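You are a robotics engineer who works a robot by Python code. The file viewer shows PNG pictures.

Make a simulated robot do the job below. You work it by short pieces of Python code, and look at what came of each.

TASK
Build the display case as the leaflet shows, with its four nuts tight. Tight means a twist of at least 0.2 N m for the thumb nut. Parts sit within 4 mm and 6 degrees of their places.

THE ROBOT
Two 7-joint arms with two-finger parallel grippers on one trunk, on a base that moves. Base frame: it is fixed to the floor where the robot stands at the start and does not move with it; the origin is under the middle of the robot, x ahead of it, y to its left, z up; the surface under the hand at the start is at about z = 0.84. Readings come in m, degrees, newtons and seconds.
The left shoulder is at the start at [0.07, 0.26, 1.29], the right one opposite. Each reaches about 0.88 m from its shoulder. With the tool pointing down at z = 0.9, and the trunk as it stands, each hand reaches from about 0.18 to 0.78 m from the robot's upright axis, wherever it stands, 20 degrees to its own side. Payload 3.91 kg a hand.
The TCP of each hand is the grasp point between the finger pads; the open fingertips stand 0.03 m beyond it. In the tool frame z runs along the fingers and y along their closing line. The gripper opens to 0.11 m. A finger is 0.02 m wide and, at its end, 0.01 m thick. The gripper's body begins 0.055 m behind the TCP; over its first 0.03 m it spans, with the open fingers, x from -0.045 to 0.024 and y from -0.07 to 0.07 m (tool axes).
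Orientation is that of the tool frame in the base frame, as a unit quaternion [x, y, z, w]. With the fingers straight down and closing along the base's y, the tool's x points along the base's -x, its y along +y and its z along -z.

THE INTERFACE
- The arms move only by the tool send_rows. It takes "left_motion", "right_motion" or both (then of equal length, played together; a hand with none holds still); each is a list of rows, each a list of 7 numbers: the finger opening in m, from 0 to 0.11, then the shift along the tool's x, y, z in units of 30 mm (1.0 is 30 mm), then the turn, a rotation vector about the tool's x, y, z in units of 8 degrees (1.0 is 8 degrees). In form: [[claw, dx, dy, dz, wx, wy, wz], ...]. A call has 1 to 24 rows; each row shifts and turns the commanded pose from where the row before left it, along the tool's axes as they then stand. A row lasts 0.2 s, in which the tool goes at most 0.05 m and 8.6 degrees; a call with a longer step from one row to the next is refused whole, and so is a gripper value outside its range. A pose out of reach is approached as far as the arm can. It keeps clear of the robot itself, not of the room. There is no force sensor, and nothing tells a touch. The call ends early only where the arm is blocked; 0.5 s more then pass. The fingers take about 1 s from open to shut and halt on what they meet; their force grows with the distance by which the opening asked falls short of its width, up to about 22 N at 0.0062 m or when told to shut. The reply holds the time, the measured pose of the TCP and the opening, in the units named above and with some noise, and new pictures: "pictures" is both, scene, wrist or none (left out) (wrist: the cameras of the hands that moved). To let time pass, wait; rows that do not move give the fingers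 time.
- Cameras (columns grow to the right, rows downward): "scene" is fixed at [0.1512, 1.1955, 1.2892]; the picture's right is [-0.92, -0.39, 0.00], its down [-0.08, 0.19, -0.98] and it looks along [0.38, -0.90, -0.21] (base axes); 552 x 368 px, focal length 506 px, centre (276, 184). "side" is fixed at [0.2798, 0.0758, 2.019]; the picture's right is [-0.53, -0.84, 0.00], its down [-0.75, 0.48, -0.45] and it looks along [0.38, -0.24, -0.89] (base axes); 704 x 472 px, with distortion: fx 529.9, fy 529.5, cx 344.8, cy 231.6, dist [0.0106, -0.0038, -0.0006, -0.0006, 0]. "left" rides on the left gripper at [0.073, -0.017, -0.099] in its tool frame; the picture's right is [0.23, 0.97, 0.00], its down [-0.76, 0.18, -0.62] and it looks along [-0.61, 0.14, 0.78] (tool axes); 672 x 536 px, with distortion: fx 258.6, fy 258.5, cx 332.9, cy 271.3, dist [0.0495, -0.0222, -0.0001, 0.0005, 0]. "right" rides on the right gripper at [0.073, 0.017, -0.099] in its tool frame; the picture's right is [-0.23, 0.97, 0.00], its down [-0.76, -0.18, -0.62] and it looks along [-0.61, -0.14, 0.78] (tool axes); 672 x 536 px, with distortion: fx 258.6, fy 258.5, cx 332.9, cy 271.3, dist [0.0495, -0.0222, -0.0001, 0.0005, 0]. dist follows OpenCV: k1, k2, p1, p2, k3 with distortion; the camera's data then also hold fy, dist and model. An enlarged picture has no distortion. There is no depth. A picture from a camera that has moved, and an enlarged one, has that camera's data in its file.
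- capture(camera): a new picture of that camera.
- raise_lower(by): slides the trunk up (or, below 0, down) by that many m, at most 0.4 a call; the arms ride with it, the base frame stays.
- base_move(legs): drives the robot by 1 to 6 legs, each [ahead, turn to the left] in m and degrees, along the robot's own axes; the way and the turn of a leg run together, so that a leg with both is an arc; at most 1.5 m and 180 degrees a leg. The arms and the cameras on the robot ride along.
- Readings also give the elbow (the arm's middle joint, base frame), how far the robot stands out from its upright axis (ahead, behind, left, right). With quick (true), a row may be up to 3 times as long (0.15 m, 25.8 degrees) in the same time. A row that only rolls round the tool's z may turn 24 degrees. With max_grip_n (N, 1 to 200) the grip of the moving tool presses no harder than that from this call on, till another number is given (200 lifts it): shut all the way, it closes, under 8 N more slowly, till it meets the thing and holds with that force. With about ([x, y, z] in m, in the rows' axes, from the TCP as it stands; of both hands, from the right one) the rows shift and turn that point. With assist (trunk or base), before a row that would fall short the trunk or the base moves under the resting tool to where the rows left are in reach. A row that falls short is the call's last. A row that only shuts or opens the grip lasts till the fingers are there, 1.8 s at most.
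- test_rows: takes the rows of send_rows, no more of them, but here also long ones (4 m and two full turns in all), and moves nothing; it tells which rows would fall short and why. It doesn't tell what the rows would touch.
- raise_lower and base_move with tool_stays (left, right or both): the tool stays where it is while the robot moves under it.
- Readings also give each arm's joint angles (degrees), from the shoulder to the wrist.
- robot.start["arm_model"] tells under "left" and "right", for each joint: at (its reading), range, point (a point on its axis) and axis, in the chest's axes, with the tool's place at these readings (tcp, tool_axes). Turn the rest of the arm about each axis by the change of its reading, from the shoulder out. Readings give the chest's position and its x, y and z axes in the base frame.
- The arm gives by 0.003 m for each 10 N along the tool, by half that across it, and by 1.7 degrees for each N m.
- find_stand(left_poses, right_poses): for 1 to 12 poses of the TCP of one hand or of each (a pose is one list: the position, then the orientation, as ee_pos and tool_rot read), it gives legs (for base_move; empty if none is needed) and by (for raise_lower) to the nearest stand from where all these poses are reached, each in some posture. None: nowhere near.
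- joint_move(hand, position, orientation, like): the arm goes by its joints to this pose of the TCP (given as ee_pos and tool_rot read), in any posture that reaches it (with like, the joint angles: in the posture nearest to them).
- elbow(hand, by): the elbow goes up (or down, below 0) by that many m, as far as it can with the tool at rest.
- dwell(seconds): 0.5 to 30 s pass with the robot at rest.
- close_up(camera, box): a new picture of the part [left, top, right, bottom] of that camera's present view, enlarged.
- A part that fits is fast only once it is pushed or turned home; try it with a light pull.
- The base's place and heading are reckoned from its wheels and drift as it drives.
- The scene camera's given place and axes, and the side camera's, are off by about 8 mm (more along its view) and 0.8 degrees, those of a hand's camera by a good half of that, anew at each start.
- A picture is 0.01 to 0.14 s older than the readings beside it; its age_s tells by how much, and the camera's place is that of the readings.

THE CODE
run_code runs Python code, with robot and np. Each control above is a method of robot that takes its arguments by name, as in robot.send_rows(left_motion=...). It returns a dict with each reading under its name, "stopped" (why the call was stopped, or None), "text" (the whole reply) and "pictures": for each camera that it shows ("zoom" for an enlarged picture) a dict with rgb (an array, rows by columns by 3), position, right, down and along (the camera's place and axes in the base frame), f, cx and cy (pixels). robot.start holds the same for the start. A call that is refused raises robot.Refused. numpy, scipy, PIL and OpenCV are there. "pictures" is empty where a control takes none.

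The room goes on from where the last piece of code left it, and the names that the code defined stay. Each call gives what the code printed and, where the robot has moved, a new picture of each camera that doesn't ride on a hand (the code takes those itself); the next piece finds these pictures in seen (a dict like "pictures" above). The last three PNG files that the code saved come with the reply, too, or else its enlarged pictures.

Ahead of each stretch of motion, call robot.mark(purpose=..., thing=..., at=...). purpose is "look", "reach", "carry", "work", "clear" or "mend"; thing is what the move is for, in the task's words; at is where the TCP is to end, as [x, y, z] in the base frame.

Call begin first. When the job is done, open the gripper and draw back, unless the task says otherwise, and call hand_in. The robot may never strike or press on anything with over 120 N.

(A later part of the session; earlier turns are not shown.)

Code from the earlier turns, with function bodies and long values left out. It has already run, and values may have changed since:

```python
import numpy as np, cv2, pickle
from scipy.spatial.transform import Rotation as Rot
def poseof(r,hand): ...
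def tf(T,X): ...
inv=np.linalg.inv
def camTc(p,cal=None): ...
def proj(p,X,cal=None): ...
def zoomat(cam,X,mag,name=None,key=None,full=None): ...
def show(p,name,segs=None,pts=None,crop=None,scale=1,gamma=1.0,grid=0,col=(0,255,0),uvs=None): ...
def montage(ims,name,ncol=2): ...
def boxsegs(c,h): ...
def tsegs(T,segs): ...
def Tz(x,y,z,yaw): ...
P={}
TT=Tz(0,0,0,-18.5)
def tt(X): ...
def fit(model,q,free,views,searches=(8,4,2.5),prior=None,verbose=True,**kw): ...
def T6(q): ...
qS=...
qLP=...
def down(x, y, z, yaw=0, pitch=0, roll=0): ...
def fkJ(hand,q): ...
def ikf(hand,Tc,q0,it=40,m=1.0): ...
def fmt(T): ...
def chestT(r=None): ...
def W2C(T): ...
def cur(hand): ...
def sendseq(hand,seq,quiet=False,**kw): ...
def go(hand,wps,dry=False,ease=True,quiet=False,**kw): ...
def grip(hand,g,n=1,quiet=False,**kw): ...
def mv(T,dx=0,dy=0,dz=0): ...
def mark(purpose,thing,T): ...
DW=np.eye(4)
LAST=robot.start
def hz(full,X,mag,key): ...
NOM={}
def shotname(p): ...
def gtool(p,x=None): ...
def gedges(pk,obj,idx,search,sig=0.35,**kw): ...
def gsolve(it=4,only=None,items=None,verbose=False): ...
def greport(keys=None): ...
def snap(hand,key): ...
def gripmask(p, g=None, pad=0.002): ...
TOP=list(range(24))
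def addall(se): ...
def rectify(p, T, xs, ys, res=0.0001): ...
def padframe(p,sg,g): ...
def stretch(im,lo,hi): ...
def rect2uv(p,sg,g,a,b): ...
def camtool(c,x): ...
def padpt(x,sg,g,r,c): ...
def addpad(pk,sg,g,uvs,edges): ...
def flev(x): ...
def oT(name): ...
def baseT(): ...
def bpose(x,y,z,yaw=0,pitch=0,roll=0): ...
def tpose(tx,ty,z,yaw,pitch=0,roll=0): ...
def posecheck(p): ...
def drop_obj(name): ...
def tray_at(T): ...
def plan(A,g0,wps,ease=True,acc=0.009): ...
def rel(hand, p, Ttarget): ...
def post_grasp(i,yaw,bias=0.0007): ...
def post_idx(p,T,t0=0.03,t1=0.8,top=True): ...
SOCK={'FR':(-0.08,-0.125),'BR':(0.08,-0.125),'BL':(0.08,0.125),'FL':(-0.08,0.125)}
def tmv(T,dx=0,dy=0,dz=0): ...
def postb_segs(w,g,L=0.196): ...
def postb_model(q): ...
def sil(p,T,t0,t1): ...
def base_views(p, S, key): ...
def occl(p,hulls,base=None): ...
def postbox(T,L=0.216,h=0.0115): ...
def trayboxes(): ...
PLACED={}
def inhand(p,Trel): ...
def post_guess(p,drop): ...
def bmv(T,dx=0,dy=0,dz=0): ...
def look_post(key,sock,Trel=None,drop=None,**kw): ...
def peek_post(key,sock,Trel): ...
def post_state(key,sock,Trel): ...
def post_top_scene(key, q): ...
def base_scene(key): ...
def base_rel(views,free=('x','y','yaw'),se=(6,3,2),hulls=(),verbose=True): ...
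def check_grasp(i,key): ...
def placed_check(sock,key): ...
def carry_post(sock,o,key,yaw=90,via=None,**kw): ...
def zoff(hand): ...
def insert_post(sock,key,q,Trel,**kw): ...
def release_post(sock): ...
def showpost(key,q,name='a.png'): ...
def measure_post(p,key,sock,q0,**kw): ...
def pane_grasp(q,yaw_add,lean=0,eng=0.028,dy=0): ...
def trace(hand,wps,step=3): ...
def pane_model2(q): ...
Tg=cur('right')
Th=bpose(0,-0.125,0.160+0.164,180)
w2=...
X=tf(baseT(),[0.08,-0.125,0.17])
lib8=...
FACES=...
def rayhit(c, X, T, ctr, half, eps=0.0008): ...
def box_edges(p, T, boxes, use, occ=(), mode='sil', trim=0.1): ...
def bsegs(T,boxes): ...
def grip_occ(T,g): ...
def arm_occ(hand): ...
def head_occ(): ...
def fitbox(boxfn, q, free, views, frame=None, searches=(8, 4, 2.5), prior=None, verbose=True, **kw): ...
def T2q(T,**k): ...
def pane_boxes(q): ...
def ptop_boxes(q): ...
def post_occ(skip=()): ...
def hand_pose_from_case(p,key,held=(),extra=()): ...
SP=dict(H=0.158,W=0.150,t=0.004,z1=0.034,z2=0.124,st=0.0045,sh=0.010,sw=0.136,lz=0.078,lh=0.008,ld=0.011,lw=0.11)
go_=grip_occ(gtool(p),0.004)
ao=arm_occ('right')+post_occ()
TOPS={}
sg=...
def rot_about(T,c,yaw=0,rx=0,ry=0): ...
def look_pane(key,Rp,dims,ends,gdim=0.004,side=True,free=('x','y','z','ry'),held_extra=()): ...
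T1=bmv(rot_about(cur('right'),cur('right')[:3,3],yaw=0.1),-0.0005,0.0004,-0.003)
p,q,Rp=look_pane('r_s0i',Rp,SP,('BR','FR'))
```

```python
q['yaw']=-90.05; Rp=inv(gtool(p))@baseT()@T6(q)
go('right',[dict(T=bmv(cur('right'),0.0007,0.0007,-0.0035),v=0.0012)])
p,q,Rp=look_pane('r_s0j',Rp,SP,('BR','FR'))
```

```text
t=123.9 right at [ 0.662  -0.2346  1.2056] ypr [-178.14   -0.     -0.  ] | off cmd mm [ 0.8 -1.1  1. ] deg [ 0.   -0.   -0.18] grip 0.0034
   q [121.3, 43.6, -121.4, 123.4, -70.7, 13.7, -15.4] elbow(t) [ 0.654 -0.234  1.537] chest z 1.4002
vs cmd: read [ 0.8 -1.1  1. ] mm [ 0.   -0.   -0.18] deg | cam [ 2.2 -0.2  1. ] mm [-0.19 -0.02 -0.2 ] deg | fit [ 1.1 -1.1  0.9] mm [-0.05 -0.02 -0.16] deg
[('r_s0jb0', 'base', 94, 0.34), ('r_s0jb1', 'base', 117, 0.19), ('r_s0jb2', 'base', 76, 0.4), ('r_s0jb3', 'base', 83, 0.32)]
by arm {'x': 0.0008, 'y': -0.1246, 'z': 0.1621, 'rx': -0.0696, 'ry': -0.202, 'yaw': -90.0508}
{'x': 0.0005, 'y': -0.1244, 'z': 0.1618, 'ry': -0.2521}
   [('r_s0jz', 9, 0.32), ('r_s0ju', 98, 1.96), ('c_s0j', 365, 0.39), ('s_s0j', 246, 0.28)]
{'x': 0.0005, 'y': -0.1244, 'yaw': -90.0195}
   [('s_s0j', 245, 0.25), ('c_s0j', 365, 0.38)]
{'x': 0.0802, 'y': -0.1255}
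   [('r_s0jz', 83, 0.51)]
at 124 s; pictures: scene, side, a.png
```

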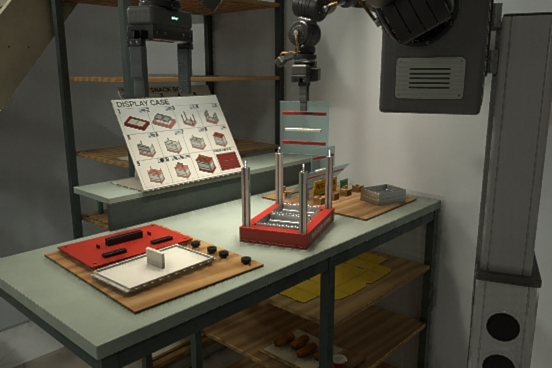

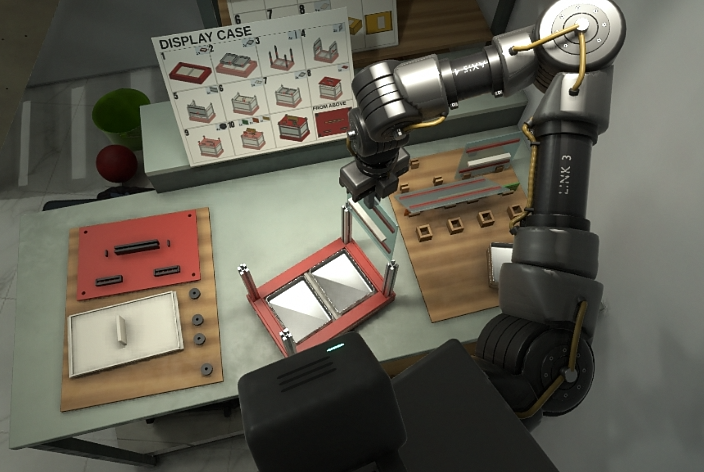

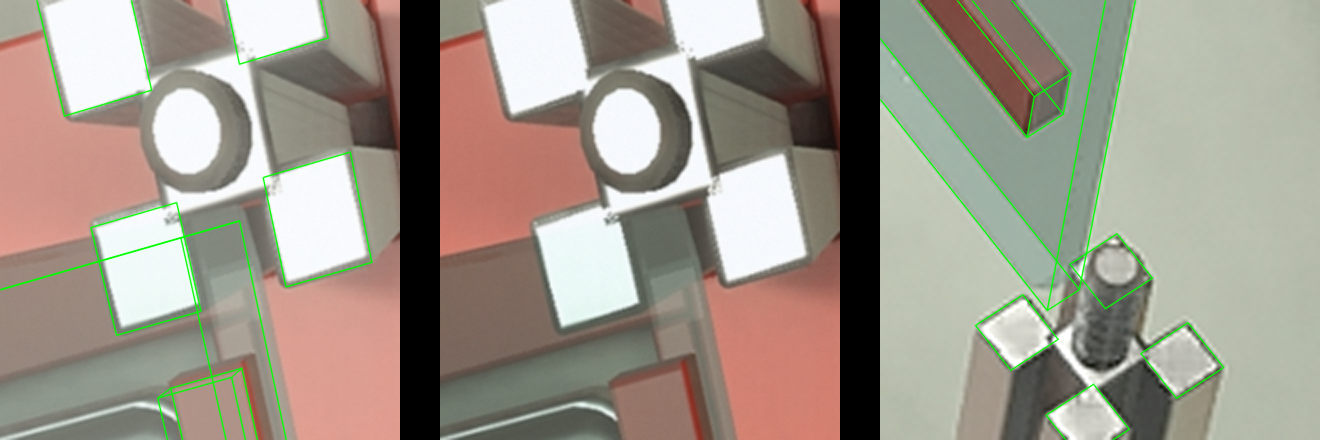

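```python
mark('work','side pane',mv(cur('right'),dz=-0.162))
T1=bmv(cur('right'),-0.0005,-0.0004,-0.0007)
go('right',[dict(T=T1,v=0.001),dict(T=mv(T1,dz=-0.010),v=0.002)])
def pane_scene(key,Rp,dims,c,zc,hand='right'):
    T=inv(baseT())@DW@poseof(LAST,hand)@Rp; q=T2q(T,**dims); zoomat('scene',tf(baseT(),[c[0],c[1],zc]),5,key=key)
    print('by arm',{k:round(float(q[k]),4) for k in('x','y','z','rx','ry','yaw')})
    q2,E=fitbox(pane_boxes,q,['z','rx'],[(key,list(range(1,len(pane_boxes(q)))),arm_occ(hand)+post_occ())],frame=baseT(),searches=(6,3))
    show(P[key],'a.png',segs=bsegs(baseT()@T6(q2),pane_boxes(q2))[:12],gamma=0.7); return q2
q=pane_scene('c_s0k',Rp,SP,(0,-0.125),0.21)
```

```text
t=125.4 right at [ 0.6607 -0.2346  1.1956] ypr [-178.14   -0.     -0.  ] | off cmd mm [-0.  -0.7  1.7] deg [ 0.   -0.   -0.18] grip 0.0034
   q [120.0, 43.9, -121.6, 123.5, -70.3, 12.2, -15.5] elbow(t) [ 0.656 -0.236  1.531] chest z 1.4002
by arm {'x': -0.0012, 'y': -0.1242, 'z': 0.152, 'rx': -0.0892, 'ry': -0.2019, 'yaw': -90.0728}
{'z': 0.1517, 'rx': -0.1757}
   [('c_s0k', 218, 0.55)]
at 125 s; pictures: scene, side, a.png
```

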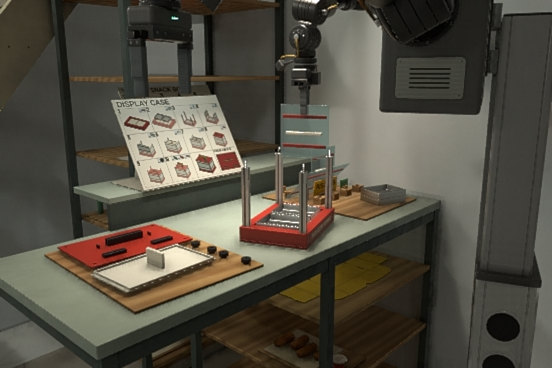

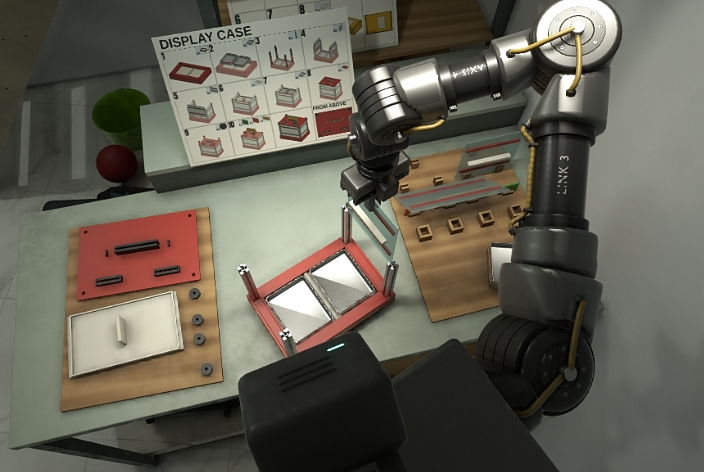

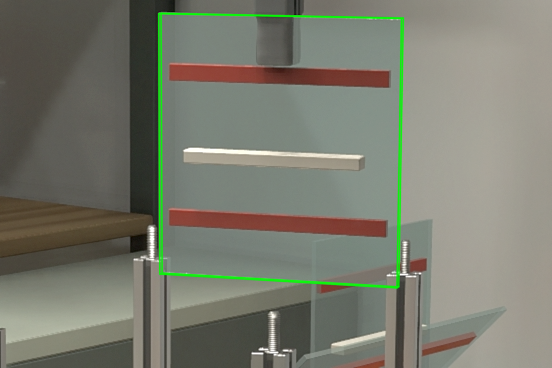

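```python
T0=cur('right')
go('right',[dict(T=bmv(T0,0.0003,-0.0003,-0.146),v=0.014),dict(T=bmv(T0,0.0003,-0.0003,-0.1535),v=0.003)])
q=pane_scene('c_s0l',Rp,SP,(0,-0.125),0.09)
Tg=pane_grasp(dict(qS[1],ry=0),90,lean=0); print(fmt(Tg))
for lean,dy in((0,0),(-15,0),(-22,0)):
    Tg=pane_grasp(dict(qS[1],ry=0),90,lean=lean,dy=dy)
    for zc in(1.40,1.33):
        C=chestT(); C[2,3]=zc
        print(lean,zc,[ (lambda r:(r[0].round(0),round(r[1],4)))(ikf('right',inv(C)@W2C(mv(Tg,dz=dz)),[92,50,-125,40,-60,25,10],it=100,m=2)) for dz in(0,0.1)])
```

```text
t=128.5 right at [ 0.6609 -0.2336  1.0442] ypr [-178.14    0.01   -0.34] | off cmd mm [-0.1  0.6  3.8] deg [-0.34 -0.01 -0.18] grip 0.0034
   q [97.9, 42.1, -123.7, 115.7, -62.0, -6.5, -21.1] elbow(t) [ 0.686 -0.217  1.42 ] chest z 1.3983
by arm {'x': -0.001, 'y': -0.1242, 'z': 0.0006, 'rx': -0.0951, 'ry': -0.5456, 'yaw': -90.0728}
{'z': 0.0004, 'rx': -0.0983}
   [('c_s0l', 150, 0.7)]
[ 0.7315 -0.645   1.0065] ypr [71.78 -0.   -0.  ]
0 1.4 [(array([  76.,   43., -145.,   15.,  -47.,   55.,   19.]), np.float64(0.003)), (array([  92.,   46., -145.,   21.,  -66.,   49.,    4.]), np.float64(0.0))]
0 1.33 [(array([  87.,   46., -144.,   20.,  -62.,   50.,    7.]), np.float64(0.0)), (array([ 103.,   47., -145.,   26.,  -75.,   45.,   -1.]), np.float64(0.0217))]
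-15 1.4 [(array([  80.,   43., -134.,   24.,  -60.,   27.,   14.]), np.float64(0.0)), (array([  97.,   49., -134.,   38.,  -71.,   18.,   10.]), np.float64(0.0))]
-15 1.33 [(array([  92.,   49., -133.,   36.,  -68.,   19.,   11.]), np.float64(0.0)), (array([ 106.,   49., -136.,   37.,  -79.,   18.,    6.]), np.float64(0.0))]
-22 1.4 [(array([  81.,   43., -133.,   28.,  -62.,   16.,   16.]), np.float64(0.0)), (array([  97.,   49., -133.,   42.,  -73.,    9.,   14.]), np.float64(0.0))]
-22 1.33 [(array([  93.,   48., -132.,   39.,  -70.,   10.,   15.]), np.float64(0.0)), (array([ 106.,   49., -135.,   43.,  -80.,    9.,   11.]), np.float64(0.0))]
at 129 s; pictures: scene, side, a.png
```

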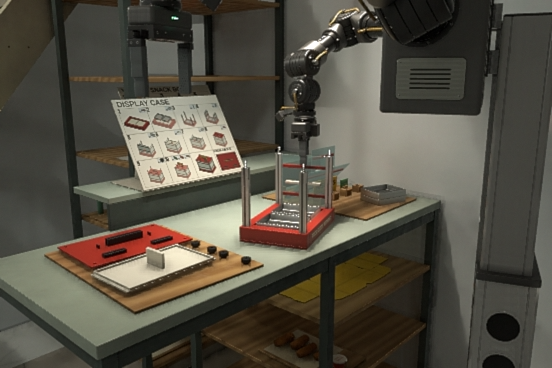

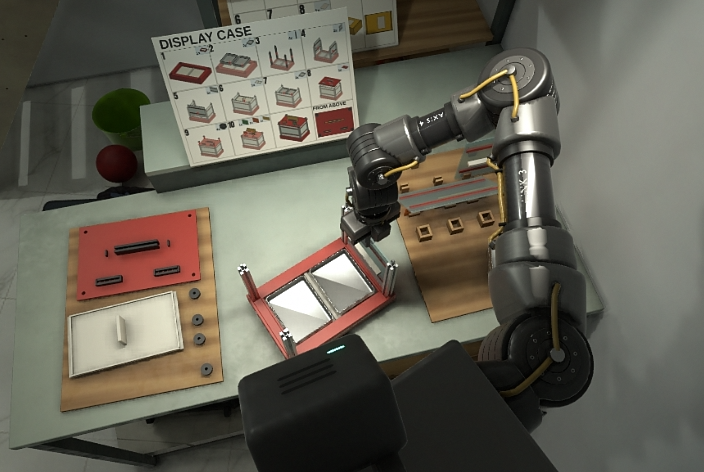

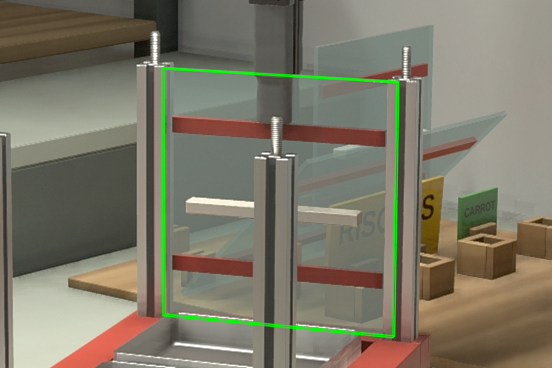

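```python
def release(hand,up=0.003,g=0.03,thing='side pane'):
    T0=mv(cur(hand),dz=up); mark('clear',thing,mv(T0,dz=0.06))
    sendseq(hand,[(W2C(T0),0.0),(W2C(T0),g)],quiet=True); return T0
Tg=pane_grasp(dict(qS[1],ry=0,yaw=-18.35),90,lean=-15,dy=0.004,eng=0.027); Tg=tmv(Tg,dx=-0.0005)
T0=mv(cur('right'),dz=0.003)
w1=[dict(T=mv(T0,dz=0.07),v=0.03,b=0.035,g=0.035),dict(T=mv(Tg,dz=0.085),v=0.04,b=0.04,g=0.035),dict(T=Tg,v=0.014)]
Th=bpose(-0.004,0.125,0.161+0.186,180,-15)
w2=[dict(T=mv(Tg,dz=0.13),v=0.02,b=0.07),dict(T=tpose(0.83,-0.22,1.25,110,-15),v=0.035,b=0.08),dict(T=mv(Th,dz=0.018),v=0.04,b=0.012),dict(T=Th,v=0.005)]
trace('right',w1+w2)
```

```text
0 [ 0.701 -0.012  1.052] [-178.   -0.   -0.] [  99.   42. -123.  116.  -63.   -5.  -21.] [ 0.686 -0.218  1.429] 0.0
3 [ 0.708 -0.025  1.108] [178.  -0.  -1.] [ 107.   45. -122.  119.  -67.    0.  -17.] [ 0.673 -0.237  1.466] 0.0
6 [ 0.742 -0.089  1.109] [159.  -3.  -3.] [ 108.   52. -124.  114.  -70.   -0.  -10.] [ 0.653 -0.279  1.462] 0.0
9 [ 0.783 -0.163  1.105] [137.  -6.  -4.] [ 109.   58. -126.  104.  -72.   -1.   -2.] [ 0.634 -0.31   1.454] 0.0
12 [ 0.823 -0.237  1.1  ] [115. -10.  -4.] [ 108.   60. -128.   89.  -72.   -0.    5.] [ 0.628 -0.321  1.445] 0.0
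15 [ 0.863 -0.311  1.096] [ 92. -13.  -2.] [ 104.   58. -129.   69.  -72.    4.   10.] [ 0.638 -0.31   1.433] 0.0
18 [ 0.893 -0.366  1.084] [ 75. -15.  -0.] [  96.   51. -131.   44.  -70.   14.   12.] [ 0.662 -0.273  1.405] 0.0
21 [ 0.898 -0.376  1.037] [ 72. -15.  -0.] [  86.   47. -132.   32.  -64.   20.   13.] [ 0.673 -0.247  1.361] 0.0
24 [ 0.898 -0.376  1.009] [ 72. -15.  -0.] [  81.   44. -133.   27.  -61.   24.   14.] [ 0.675 -0.233  1.335] 0.0
27 [ 0.898 -0.376  1.061] [ 72. -15.  -0.] [  90.   48. -131.   35.  -67.   18.   12.] [ 0.671 -0.255  1.38 ] 0.0
30 [ 0.892 -0.363  1.128] [ 75. -15.   0.] [ 102.   53. -130.   47.  -75.   11.   11.] [ 0.656 -0.281  1.432] 0.0
33 [ 0.865 -0.3    1.192] [ 90. -15.  -0.] [ 117.   58. -130.   74.  -82.    3.   13.] [ 0.624 -0.315  1.484] 0.0
36 [ 0.826 -0.213  1.24 ] [110. -15.   0.] [ 130.   56. -134.   97.  -82.    5.   15.] [ 0.607 -0.313  1.532] 0.0
39 [ 0.775 -0.109  1.25 ] [128. -15.   0.] [ 131.   50. -128.  116.  -80.    6.   22.] [ 0.619 -0.28   1.555] 0.0
42 [ 0.721 -0.002  1.25 ] [146. -15.  -0.] [ 128.   38. -122.  127.  -75.    6.   28.] [ 0.642 -0.207  1.58 ] 0.0
45 [0.668 0.104 1.25 ] [163. -15.   0.] [ 126.   23. -114.  130.  -70.    6.   30.] [ 0.651 -0.109  1.598] 0.0
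48 [0.623 0.195 1.25 ] [178. -15.  -0.] [ 124.   10. -109.  126.  -67.    7.   26.] [ 0.641 -0.022  1.603] 0.0
51 [0.61  0.22  1.236] [-178.  -15.   -0.] [ 122.    6. -109.  124.  -66.    5.   25.] [0.64  0.005 1.594] 0.0
52 [0.61  0.22  1.232] [-178.  -15.   -0.] [ 122.    6. -109.  124.  -66.    4.   25.] [0.641 0.006 1.591] 0.0
at 129 s; pictures: none, as the robot has not moved
```

```python
T0=release('right')
mark('reach','side pane',Tg); go('right',w1)
p=snap('right','r_s1g'); posecheck(p)
q=dict(qS[1],**SP); q.update(ry=0,yaw=-18.35); T=T6(q)
hz(p,tf(T,[0,-0.03,0.12]),2.2,'r_s1gz'); hz(p,tf(T,[0,-0.06,0.14]),4,'r_s1gt')
go_=grip_occ(gtool(p),0.035)
q,E=fitbox(pane_boxes,q,['x','y','ry'],[('r_s1gz',[1,2,(0,[5,7])],go_),('r_s1gt',[1,2,(0,[4,5,7])],go_)],searches=(10,6,3))
o=tf(inv(gtool(p)),tf(T6(q),[0,0,0.158])); print('pane top centre in tool',o)
sg=bsegs(T6(q),pane_boxes(q))
montage([show(p,None,gamma=0.7,crop=(0,0,672,400)),show(P['r_s1gt'],None,segs=sg[:36],gamma=0.7)],'a.png')
```

```text
t=135.5 right at [ 0.733  -0.6423  1.0083] ypr [ 71.94 -15.05  -0.01] | off cmd mm [ 0.7 -1.3  0.8] deg [-0.05  0.02  0.29] grip 0.0349
   q [80.6, 44.8, -129.3, 26.6, -62.1, 21.3, 11.7] elbow(t) [ 0.679 -0.234  1.335] chest z 1.4016
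vs cmd: read [ 0.7 -1.3  0.8] mm [-0.05  0.02  0.29] deg | cam [-1.1 -1.3  0.6] mm [-0.06 -0.01  0.22] deg | fit [-0.4 -1.3  0.7] mm [-0.06  0.    0.25] deg
{'x': 0.7327, 'y': -0.6453, 'ry': 0.1763}
   [('r_s1gz', 212, 0.23), ('r_s1gt', 62, 0.38)]
pane top centre in tool [ 0.0015 -0.0022  0.0042]
at 136 s; pictures: scene, side, a.png
```

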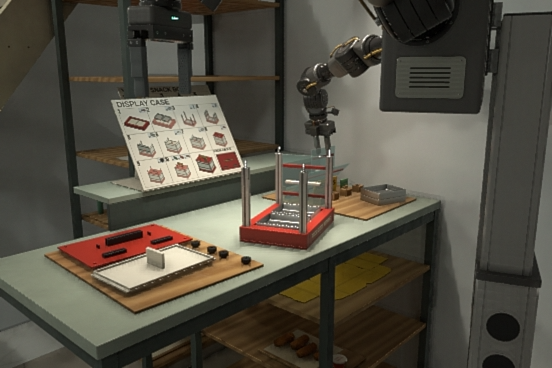

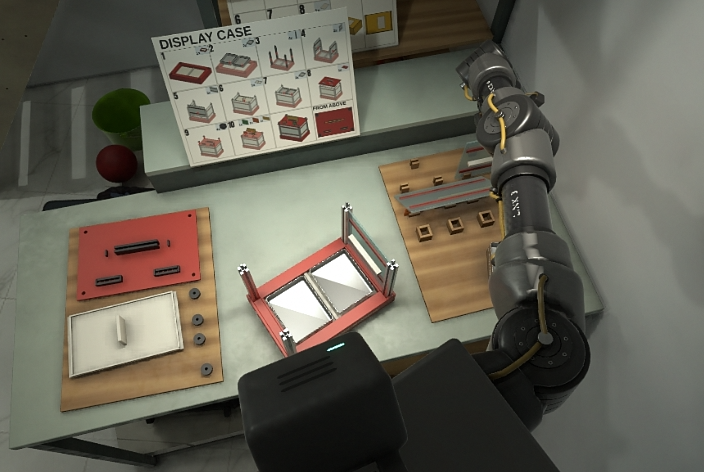

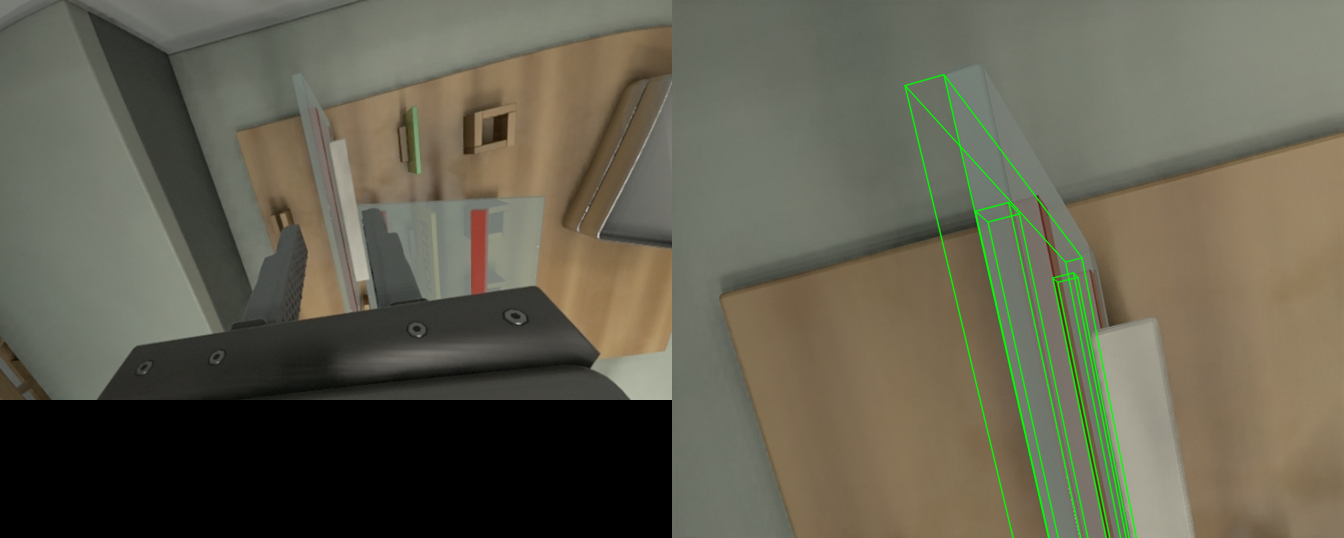

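```python
d=TT[:3,0]*-0.0025; q.update(x=q['x']+d[0],y=q['y']+d[1],ry=-0.4)
q,E=fitbox(pane_boxes,q,['x','y','ry'],[('r_s1gz',[3,(0,[5,7])],go_),('r_s1gt',[3,(0,[4,5,7,8,9])],go_)],searches=(8,5,3))
o=tf(inv(gtool(p)),tf(T6(q),[0,0,0.158])); print('pane top centre in tool',o, tt([q['x'],q['y'],0]))
sg=bsegs(T6(q),pane_boxes(q))
montage([show(P['r_s1gz'],None,segs=sg[:12]+sg[36:],gamma=0.7,crop=(100,0,550,538)),show(P['r_s1gt'],None,segs=sg[:12]+sg[36:],gamma=0.7,crop=(150,0,600,538))],'a.png')
```

```text
{'x': 0.7295, 'y': -0.6436, 'ry': 0.0055}
   [('r_s1gz', 176, 0.42), ('r_s1gt', 97, 0.26)]
pane top centre in tool [0.0009 0.0018 0.0041] [ 0.8961 -0.3788  0.    ]
at 136 s; pictures: a.png
```

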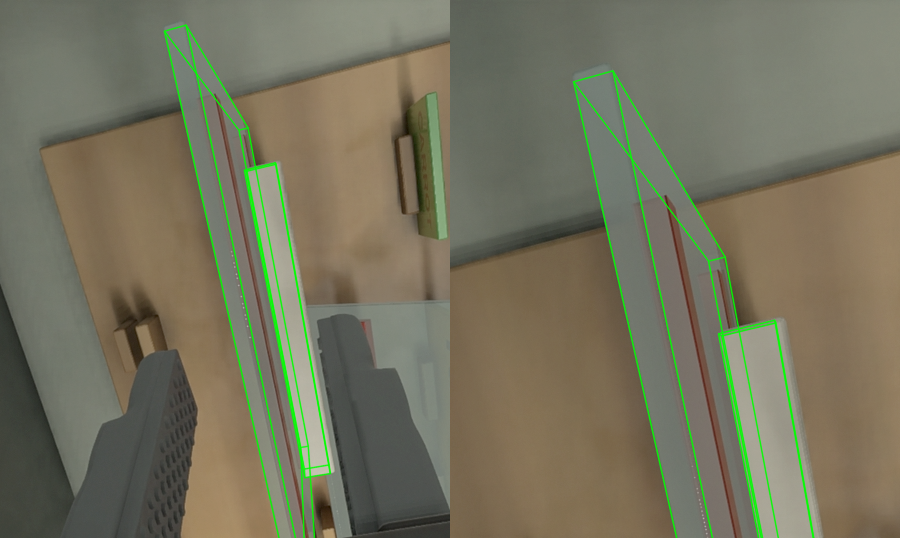

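```python
def pinch_rel(Ttool,Tpart):
    # pose of a flat part in the hand once the pads have squared it up
    R=inv(Ttool)@Tpart; n=R[:3,0]; s=np.sign(n[1]); z=R[:3,2].copy(); z[1]=0; z/=np.linalg.norm(z); x=np.array([0,s,0.])
    O=np.eye(4); O[:3,:3]=np.c_[x,np.cross(z,x),z]; O[:3,3]=[R[0,3],0,R[2,3]]; return O
Rp=pinch_rel(gtool(p),T6(q))
go('right',[dict(T=cur('right')@Tz(0,0.0014,0,0),v=0.001)],quiet=True)
grip('right',0.0)
Tg=cur('right')
Th=baseT()@Tz(0,0.125,0.186,90)@inv(Rp); print(fmt(Th))
w2=[dict(T=mv(Tg,dz=0.13),v=0.02,b=0.07),dict(T=tpose(0.83,-0.22,1.25,110,-15),v=0.035,b=0.08),dict(T=mv(Th,dz=0.02),v=0.04,b=0.008),dict(T=Th,v=0.004)]
mark('carry','side pane',mv(Th,dz=-0.186)); go('right',w2)
TOPS['FL']=dict(x=-0.0803,y=0.125,z=0.16,yaw=0)
p,q,Rp=look_pane('r_s1h',Rp,SP,('BL','FL'))
```

```text
t=137.0 right at [ 0.7302 -0.642   1.0078] ypr [ 71.7  -14.83  -0.09] | off cmd mm [-0.8 -1.4  0.3] deg [0.19 0.03 0.02] grip 0.0035
   q [80.8, 45.2, -128.6, 27.6, -62.5, 20.3, 11.9] elbow(t) [ 0.675 -0.238  1.337] chest z 1.4016
[0.6506 0.0153 1.2322] ypr [-178.06  -15.06   -0.  ]
t=144.1 right at [0.6513 0.0153 1.2348] ypr [-178.12  -14.83   -0.03] | off cmd mm [0.6 0.1 2.6] deg [-0.03  0.22 -0.07] grip 0.0037
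   q [124.4, 5.2, -111.9, 124.1, -62.5, 5.3, 25.3] elbow(t) [0.636 0.01  1.603] chest z 1.3984
vs cmd: read [0.6 0.1 2.6] mm [-0.03  0.22 -0.07] deg | cam [0.9 0.5 1.8] mm [ 0.01  0.1  -0.16] deg | fit [0.3 0.5 1.6] mm [-0.19  0.18 -0.14] deg
[('r_s1hb0', 'base', 110, 0.5), ('r_s1hb1', 'base', 113, 0.64), ('r_s1hb2', 'base', 96, 0.47), ('r_s1hb3', 'base', 106, 0.6)]
by arm {'x': -0.0002, 'y': 0.1249, 'z': 0.1876, 'rx': 0.191, 'ry': 0.1819, 'yaw': 89.8604}
{'x': -0.0002, 'y': 0.1252, 'z': 0.189, 'ry': 0.0048}
   [('r_s1hz', 24, 0.08), ('r_s1hu', 26, 0.44), ('c_s1h', 360, 0.58), ('s_s1h', 73, 0.26)]
{'x': -0.0002, 'y': 0.1252, 'yaw': 89.8392}
   [('s_s1h', 99, 0.16), ('c_s1h', 342, 0.55)]
{'x': 0.0802, 'y': 0.1249}
   [('r_s1hz', 67, 0.78)]
at 144 s; pictures: scene, side, a.png
```

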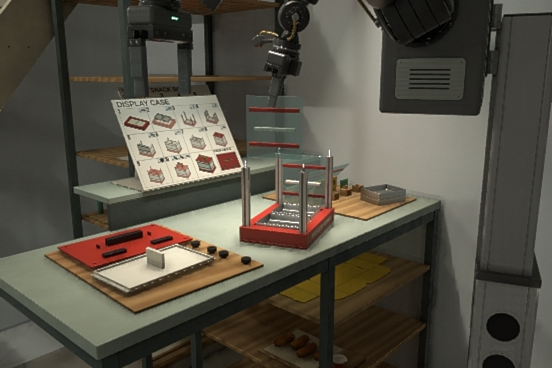

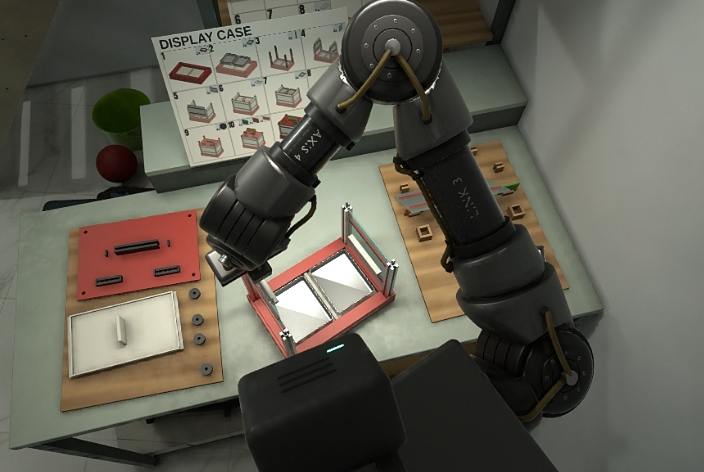

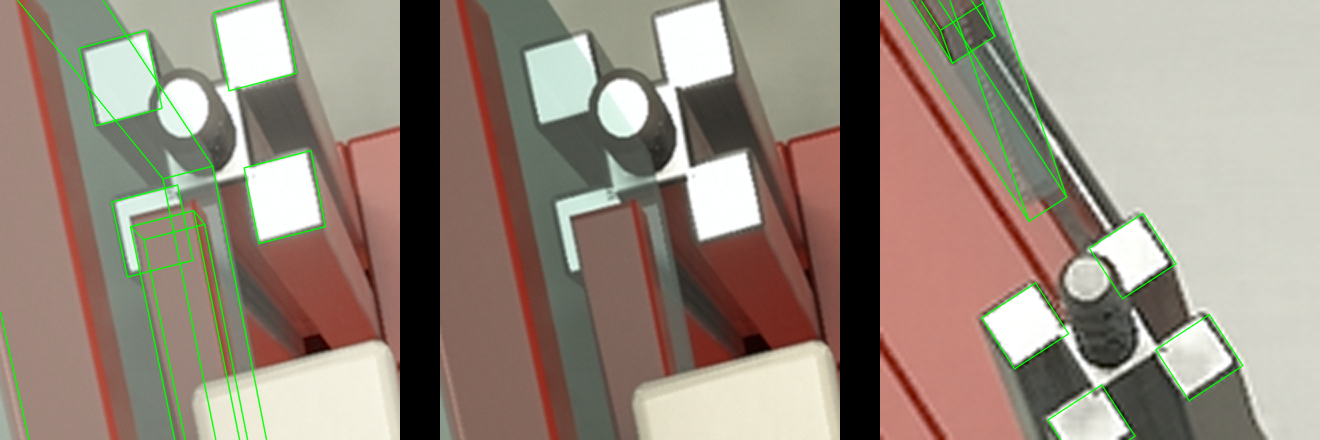

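```python
T1=bmv(rot_about(cur('right'),cur('right')[:3,3],yaw=0.1),0.0003,0,-0.003)
go('right',[dict(T=T1,v=0.002),dict(T=mv(T1,dz=-0.022),v=0.004)])
p,q,Rp=look_pane('r_s1i',Rp,SP,('BL','FL'))
```

```text
t=146.0 right at [0.6501 0.0143 1.2084] ypr [-177.66  -14.83    0.03] | off cmd mm [-0.9 -0.9  1.2] deg [0.02 0.22 0.3 ] grip 0.0037
   q [121.3, 4.3, -113.4, 124.2, -62.4, 1.5, 25.3] elbow(t) [0.641 0.017 1.585] chest z 1.3984
vs cmd: read [-0.9 -0.9  1.2] mm [0.02 0.22 0.3 ] deg | cam [ 0.7 -0.1  1.8] mm [0.12 0.2  0.22] deg | fit [-0.1 -0.4  1.5] mm [-0.01  0.16  0.24] deg
[('r_s1ib0', 'base', 103, 0.15), ('r_s1ib1', 'base', 108, 0.15), ('r_s1ib2', 'base', 89, 0.29), ('r_s1ib3', 'base', 102, 0.12)]
by arm {'x': -0.0002, 'y': 0.1249, 'z': 0.1639, 'rx': 0.1636, 'ry': -0.1746, 'yaw': 90.3424}
{'x': -0.0001, 'y': 0.1248, 'z': 0.164, 'ry': 0.1436}
   [('r_s1iz', 19, 1.12), ('r_s1iu', 32, 0.08), ('c_s1i', 391, 0.61), ('s_s1i', 91, 0.89)]
{'x': -0.0002, 'y': 0.1251, 'yaw': 90.3444}
   [('s_s1i', 79, 0.23), ('c_s1i', 388, 0.53)]
{'x': 0.0802, 'y': 0.1245}
   [('r_s1iz', 70, 0.68)]
at 146 s; pictures: scene, side, a.png
```

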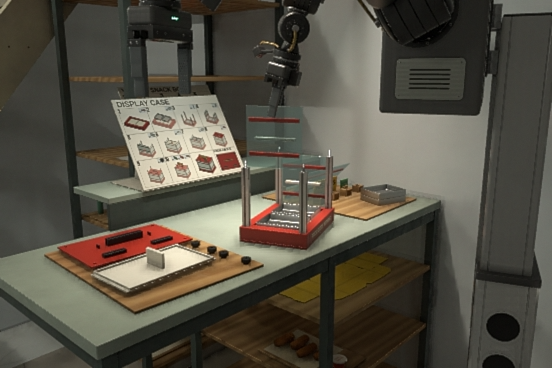

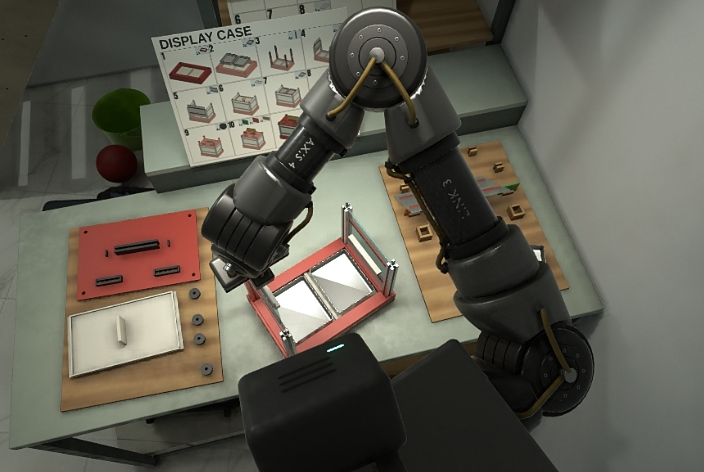

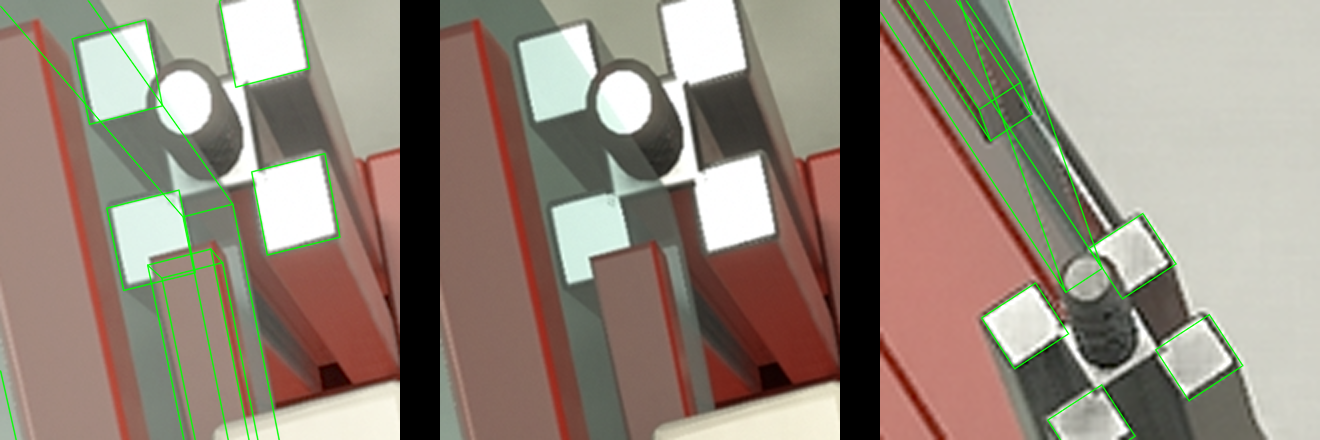

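```python
c=tf(baseT(),[0,0.125,0.16])
go('right',[dict(T=bmv(rot_about(cur('right'),c,yaw=-0.35),0,-0.0002,-0.002),v=0.001)])
p,q,Rp=look_pane('r_s1j',Rp,SP,('BL','FL'))
```

```text
t=146.6 right at [0.6521 0.0146 1.2065] ypr [-178.1   -14.94   -0.14] | off cmd mm [ 1.1 -0.4  1.3] deg [-0.14  0.11  0.16] grip 0.0037
   q [121.1, 4.3, -113.6, 124.0, -62.4, 1.3, 25.6] elbow(t) [0.641 0.019 1.586] chest z 1.3984
vs cmd: read [ 1.1 -0.4  1.3] mm [-0.14  0.11  0.16] deg | cam [0.8 0.4 2.9] mm [0.01 0.16 0.09] deg | fit [ 0.6 -0.2  1.7] mm [-0.1   0.16  0.09] deg
[('r_s1jb0', 'base', 104, 0.17), ('r_s1jb1', 'base', 109, 0.1), ('r_s1jb2', 'base', 89, 0.25), ('r_s1jb3', 'base', 101, 0.11)]
by arm {'x': 0.0006, 'y': 0.1245, 'z': 0.1621, 'rx': 0.161, 'ry': 0.2339, 'yaw': 89.8416}
{'x': 0.0007, 'y': 0.1246, 'z': 0.1624, 'ry': 0.0712}
   [('r_s1jz', 23, 0.72), ('r_s1ju', 26, 0.18), ('c_s1j', 384, 0.62), ('s_s1j', 80, 0.37)]
{'x': 0.0007, 'y': 0.1247, 'yaw': 89.8703}
   [('s_s1j', 82, 0.1), ('c_s1j', 380, 0.58)]
{'x': 0.0801, 'y': 0.1248}
   [('r_s1jz', 60, 0.49)]
at 147 s; pictures: scene, side, a.png
```

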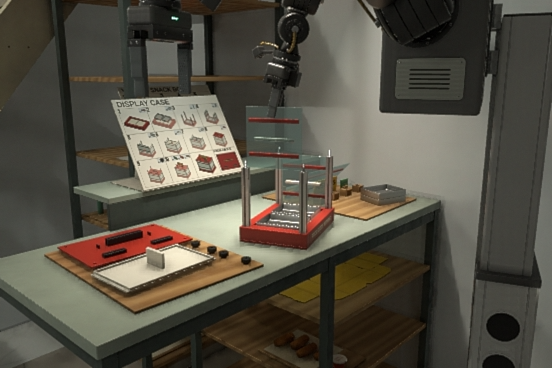

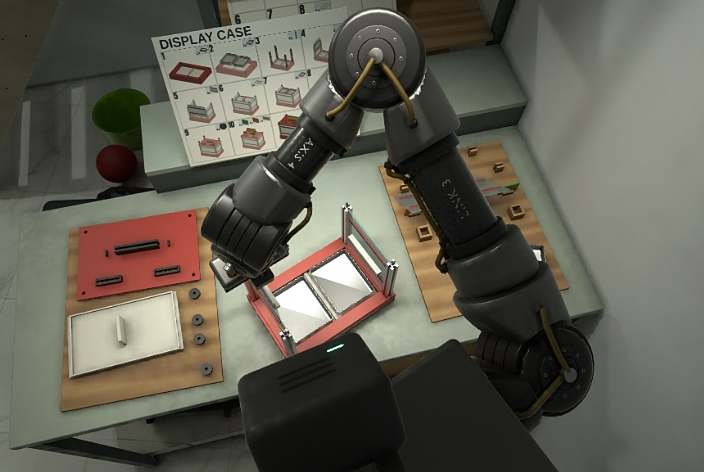

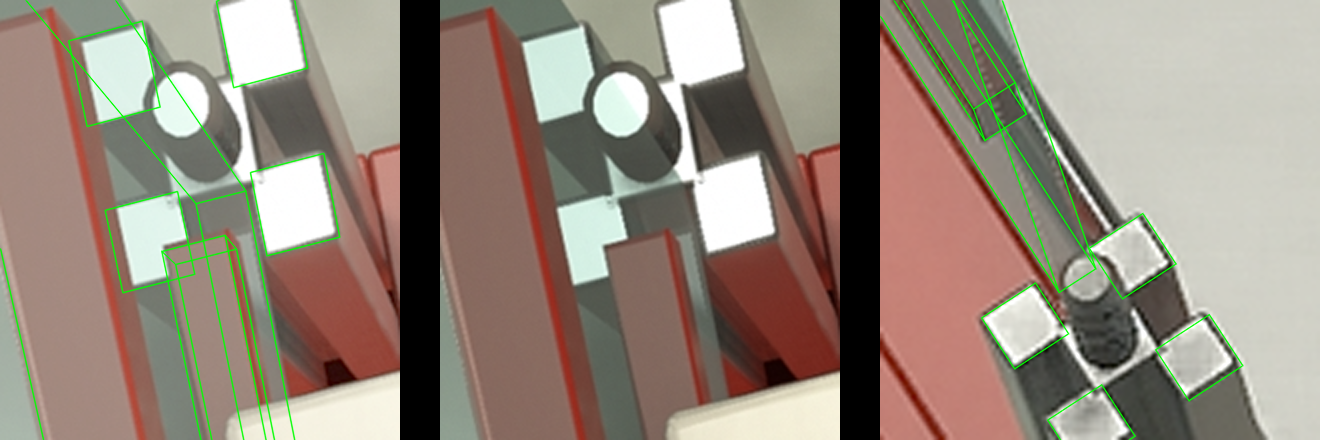

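```python
mark('work','side pane',mv(cur('right'),dz=-0.162))
T1=bmv(cur('right'),-0.0005,0.0003,-0.0007)
go('right',[dict(T=T1,v=0.001),dict(T=mv(T1,dz=-0.010),v=0.002)])
q=pane_scene('c_s1k',Rp,SP,(0,0.125),0.21)
if q['z']<0.1545 and abs(q['rx'])<0.6:
    T0=cur('right'); z=q['z']
    go('right',[dict(T=mv(T0,dz=-z+0.005),v=0.014),dict(T=mv(T0,dz=-z-0.002),v=0.003)])
    q=pane_scene('c_s1l',Rp,SP,(0,0.125),0.09)
```

```text
t=148.5 right at [0.6502 0.0141 1.1969] ypr [-178.1   -14.94   -0.14] | off cmd mm [-0.2 -1.2  2.4] deg [-0.14  0.11  0.16] grip 0.0037
   q [119.6, 3.7, -114.3, 124.3, -62.4, -0.5, 26.2] elbow(t) [0.647 0.023 1.575] chest z 1.3984
by arm {'x': -0.0005, 'y': 0.1238, 'z': 0.1523, 'rx': 0.1124, 'ry': 0.1183, 'yaw': 89.9148}
{'z': 0.1507, 'rx': 0.1039}
   [('c_s1k', 242, 0.67)]
t=151.5 right at [0.649  0.0151 1.0459] ypr [-178.1   -14.94   -0.14] | off cmd mm [-1.4 -0.2  4. ] deg [-0.14  0.11  0.16] grip 0.0037
   q [100.2, -1.2, -126.2, 115.9, -58.4, -19.5, 22.1] elbow(t) [0.672 0.06  1.446] chest z 1.3997
by arm {'x': -0.0017, 'y': 0.1248, 'z': 0.0013, 'rx': 0.1124, 'ry': 0.1183, 'yaw': 89.9148}
{'z': 0.0007, 'rx': 0.2098}
   [('c_s1l', 223, 0.74)]
at 152 s; pictures: scene, side, a.png
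```

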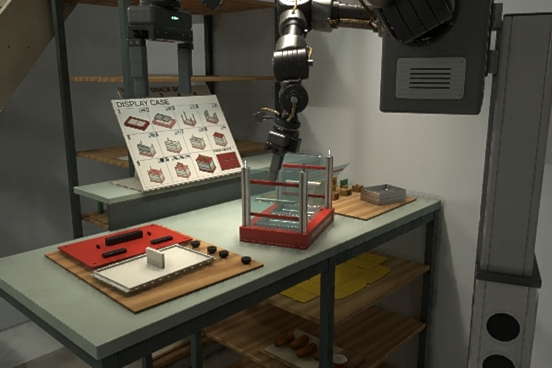

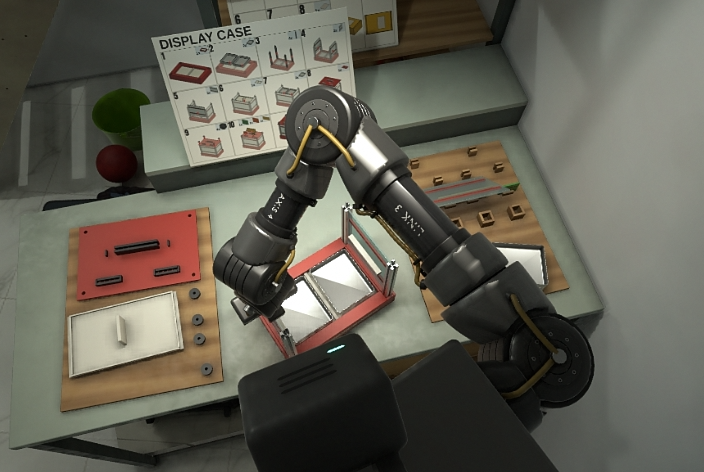

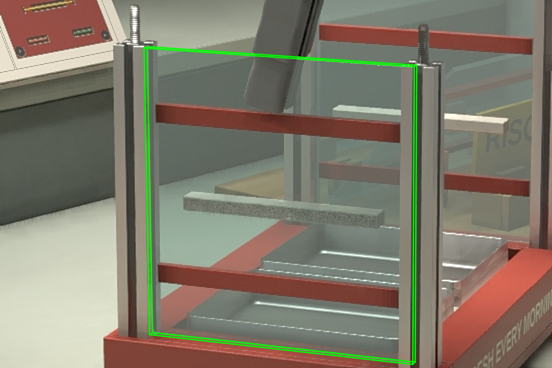

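```python
LPD=dict(H=0.158,W=0.240,t=0.004,z1=0.0345,z2=0.1232,st=0.0044,sh=0.0095,sw=0.2265)
q=dict(qLP,**LPD); q['z']+=0.0045
pp=P['r_s1g']; 
zoomat('side',tf(TT,[0.83,-0.257,0.9]),6,key='s_lp2')
ao=arm_occ('right')
q,E=fitbox(pane_boxes,q,['x','y','z','ry','yaw'],[('s_lp2',[0,1,2],ao),('r_s0h',[0,1,2],[]),('r_s1g',[0,1,2],grip_occ(gtool(pp),0.035)),('r_s0gz',[1,2],grip_occ(gtool(P['r_s0g']),0.036))],searches=(6,4,2.5))
qLP2=q; TL=T6(q); print('top centre',tt(tf(TL,[0,0,0.158])),'foot',tt(TL[:3,3]))
Rg=inv(down(0,0,0.160,90))
Tg=TL@inv(Rg); print(fmt(Tg),Tg[:3,2])
T0=mv(cur('right'),dz=0.003)
Tpre=Tg@Tz(0,0,-0.075,0)
w1=[dict(T=T0@Tz(0,0,-0.085,0),v=0.03,b=0.035,g=0.03),dict(T=tpose(0.70,-0.08,1.14,100,0,20),v=0.04,b=0.1),dict(T=Tpre,v=0.03,b=0.035,g=0.03),dict(T=Tg@Tz(0,0,-0.042,0),v=0.012)]
Th=baseT()@Tz(-0.08,0,0.186,0)@inv(Rg)
w2=[dict(T=Tg,v=0.01),dict(T=tmv(Tg,dx=-0.008,dz=0.07),v=0.015,b=0.03),dict(T=tpose(0.73,-0.24,1.2,74,0,8),v=0.03,b=0.05),dict(T=tpose(0.66,-0.1,1.255,84),v=0.035,b=0.05),dict(T=mv(Th,dz=0.024),v=0.03,b=0.008),dict(T=Th,v=0.004),dict(T=mv(Th,dz=-0.186),v=0.04)]
trace('right',w1+w2)
show(P['s_lp2'],'a.png',segs=bsegs(TL,pane_boxes(q)),gamma=0.7)
```

```text
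{'x': 0.7582, 'y': -0.5235, 'z': 0.8473, 'ry': -44.6125, 'yaw': -18.2048}
   [('s_lp2', 20, 0.45), ('r_s0h', 144, 0.34), ('r_s1g', 48, 0.35), ('r_s0gz', 174, 0.31)]
top centre [ 0.7742 -0.2565  0.9598] foot [ 0.8852 -0.2559  0.8473]
[ 0.6515 -0.4884  0.9612] ypr [71.8  -0.   44.61] [ 0.6672 -0.2194 -0.7119]
0 [0.609 0.22  1.053] [-178.  -15.   -0.] [ 101.   -1. -126.  117.  -59.  -19.   23.] [0.672 0.063 1.456] 0.0
3 [0.596 0.206 1.119] [179. -15.   1.] [ 110.    1. -120.  126.  -62.  -13.   32.] [0.664 0.047 1.514] 0.0
6 [0.617 0.143 1.13 ] [162. -14.   7.] [ 112.   12. -123.  134.  -61.  -17.   44.] [ 0.683 -0.025  1.522] 0.0
9 [0.647 0.063 1.134] [139. -11.  13.] [ 113.   29. -127.  139.  -59.  -22.   53.] [ 0.689 -0.138  1.517] 0.0
12 [ 0.676 -0.018  1.135] [117.  -6.  18.] [ 116.   48. -131.  140.  -58.  -23.   56.] [ 0.656 -0.26   1.499] 0.0
15 [ 0.7   -0.103  1.115] [98. -2. 25.] [ 116.   68. -135.  137.  -55.  -30.   52.] [ 0.592 -0.363  1.452] 0.0
18 [ 0.712 -0.181  1.068] [84. -1. 34.] [ 107.   85. -138.  132.  -36.  -43.   32.] [ 0.507 -0.428  1.393] 0.0
21 [ 0.723 -0.248  1.017] [73. -0. 43.] [  91.   88. -145.  122.    8.  -45.    9.] [ 0.481 -0.44   1.375] 0.0
24 [ 0.749 -0.257  0.985] [72. -0. 45.] [  83.   81. -145.  113.   17.  -43.   13.] [ 0.521 -0.419  1.366] 0.0
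27 [ 0.77  -0.256  0.964] [72. -0. 45.] [  81.   76. -145.  107.   17.  -41.   17.] [ 0.547 -0.401  1.357] 0.0
30 [ 0.77  -0.256  0.988] [72. -0. 45.] [  86.   80. -144.  111.   12.  -41.   17.] [ 0.529 -0.414  1.369] 0.0
33 [ 0.762 -0.255  1.042] [72. -0. 42.] [  98.   89. -138.  119.  -13.  -41.   21.] [ 0.483 -0.44   1.381] 0.0
36 [ 0.747 -0.248  1.12 ] [73. -0. 25.] [ 114.   88. -123.  122.  -65.  -24.   47.] [ 0.493 -0.436  1.4  ] 0.0
39 [ 0.725 -0.227  1.196] [75. -0.  9.] [ 142.   76. -139.  120.  -81.    2.   56.] [ 0.53  -0.407  1.471] 0.0
42 [ 0.683 -0.146  1.237] [81. -0.  3.] [ 141.   64. -134.  130.  -78.   15.   70.] [ 0.566 -0.359  1.532] 0.0
45 [ 0.643 -0.06   1.255] [86. -0.  0.] [ 138.   50. -127.  138.  -70.   21.   86.] [ 0.599 -0.29   1.581] 0.0
48 [0.607 0.021 1.255] [90. -0. -0.] [ 133.   36. -120.  141.  -62.   20.  101.] [ 0.627 -0.203  1.61 ] 0.0
51 [0.583 0.075 1.253] [92. -0. -0.] [ 131.   26. -116.  140.  -58.   19.  109.] [ 0.636 -0.138  1.621] 0.0
54 [0.583 0.077 1.238] [92. -0. -0.] [ 129.   26. -117.  140.  -58.   16.  109.] [ 0.643 -0.13   1.612] 0.0
57 [0.583 0.077 1.22 ] [92. -0. -0.] [ 126.   25. -118.  140.  -58.   13.  110.] [ 0.652 -0.122  1.599] 0.0
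60 [0.583 0.077 1.126] [92. -0. -0.] [ 112.   21. -124.  138.  -58.   -4.  108.] [ 0.691 -0.088  1.519] 0.0
63 [0.583 0.077 1.052] [92. -0. -0.] [ 101.   20. -128.  132.  -57.  -14.  103.] [ 0.706 -0.074  1.449] 0.0
64 [0.583 0.077 1.045] [92. -0. -0.] [ 100.   20. -129.  131.  -56.  -15.  102.] [ 0.707 -0.073  1.442] 0.0
at 152 s; pictures: a.png
```

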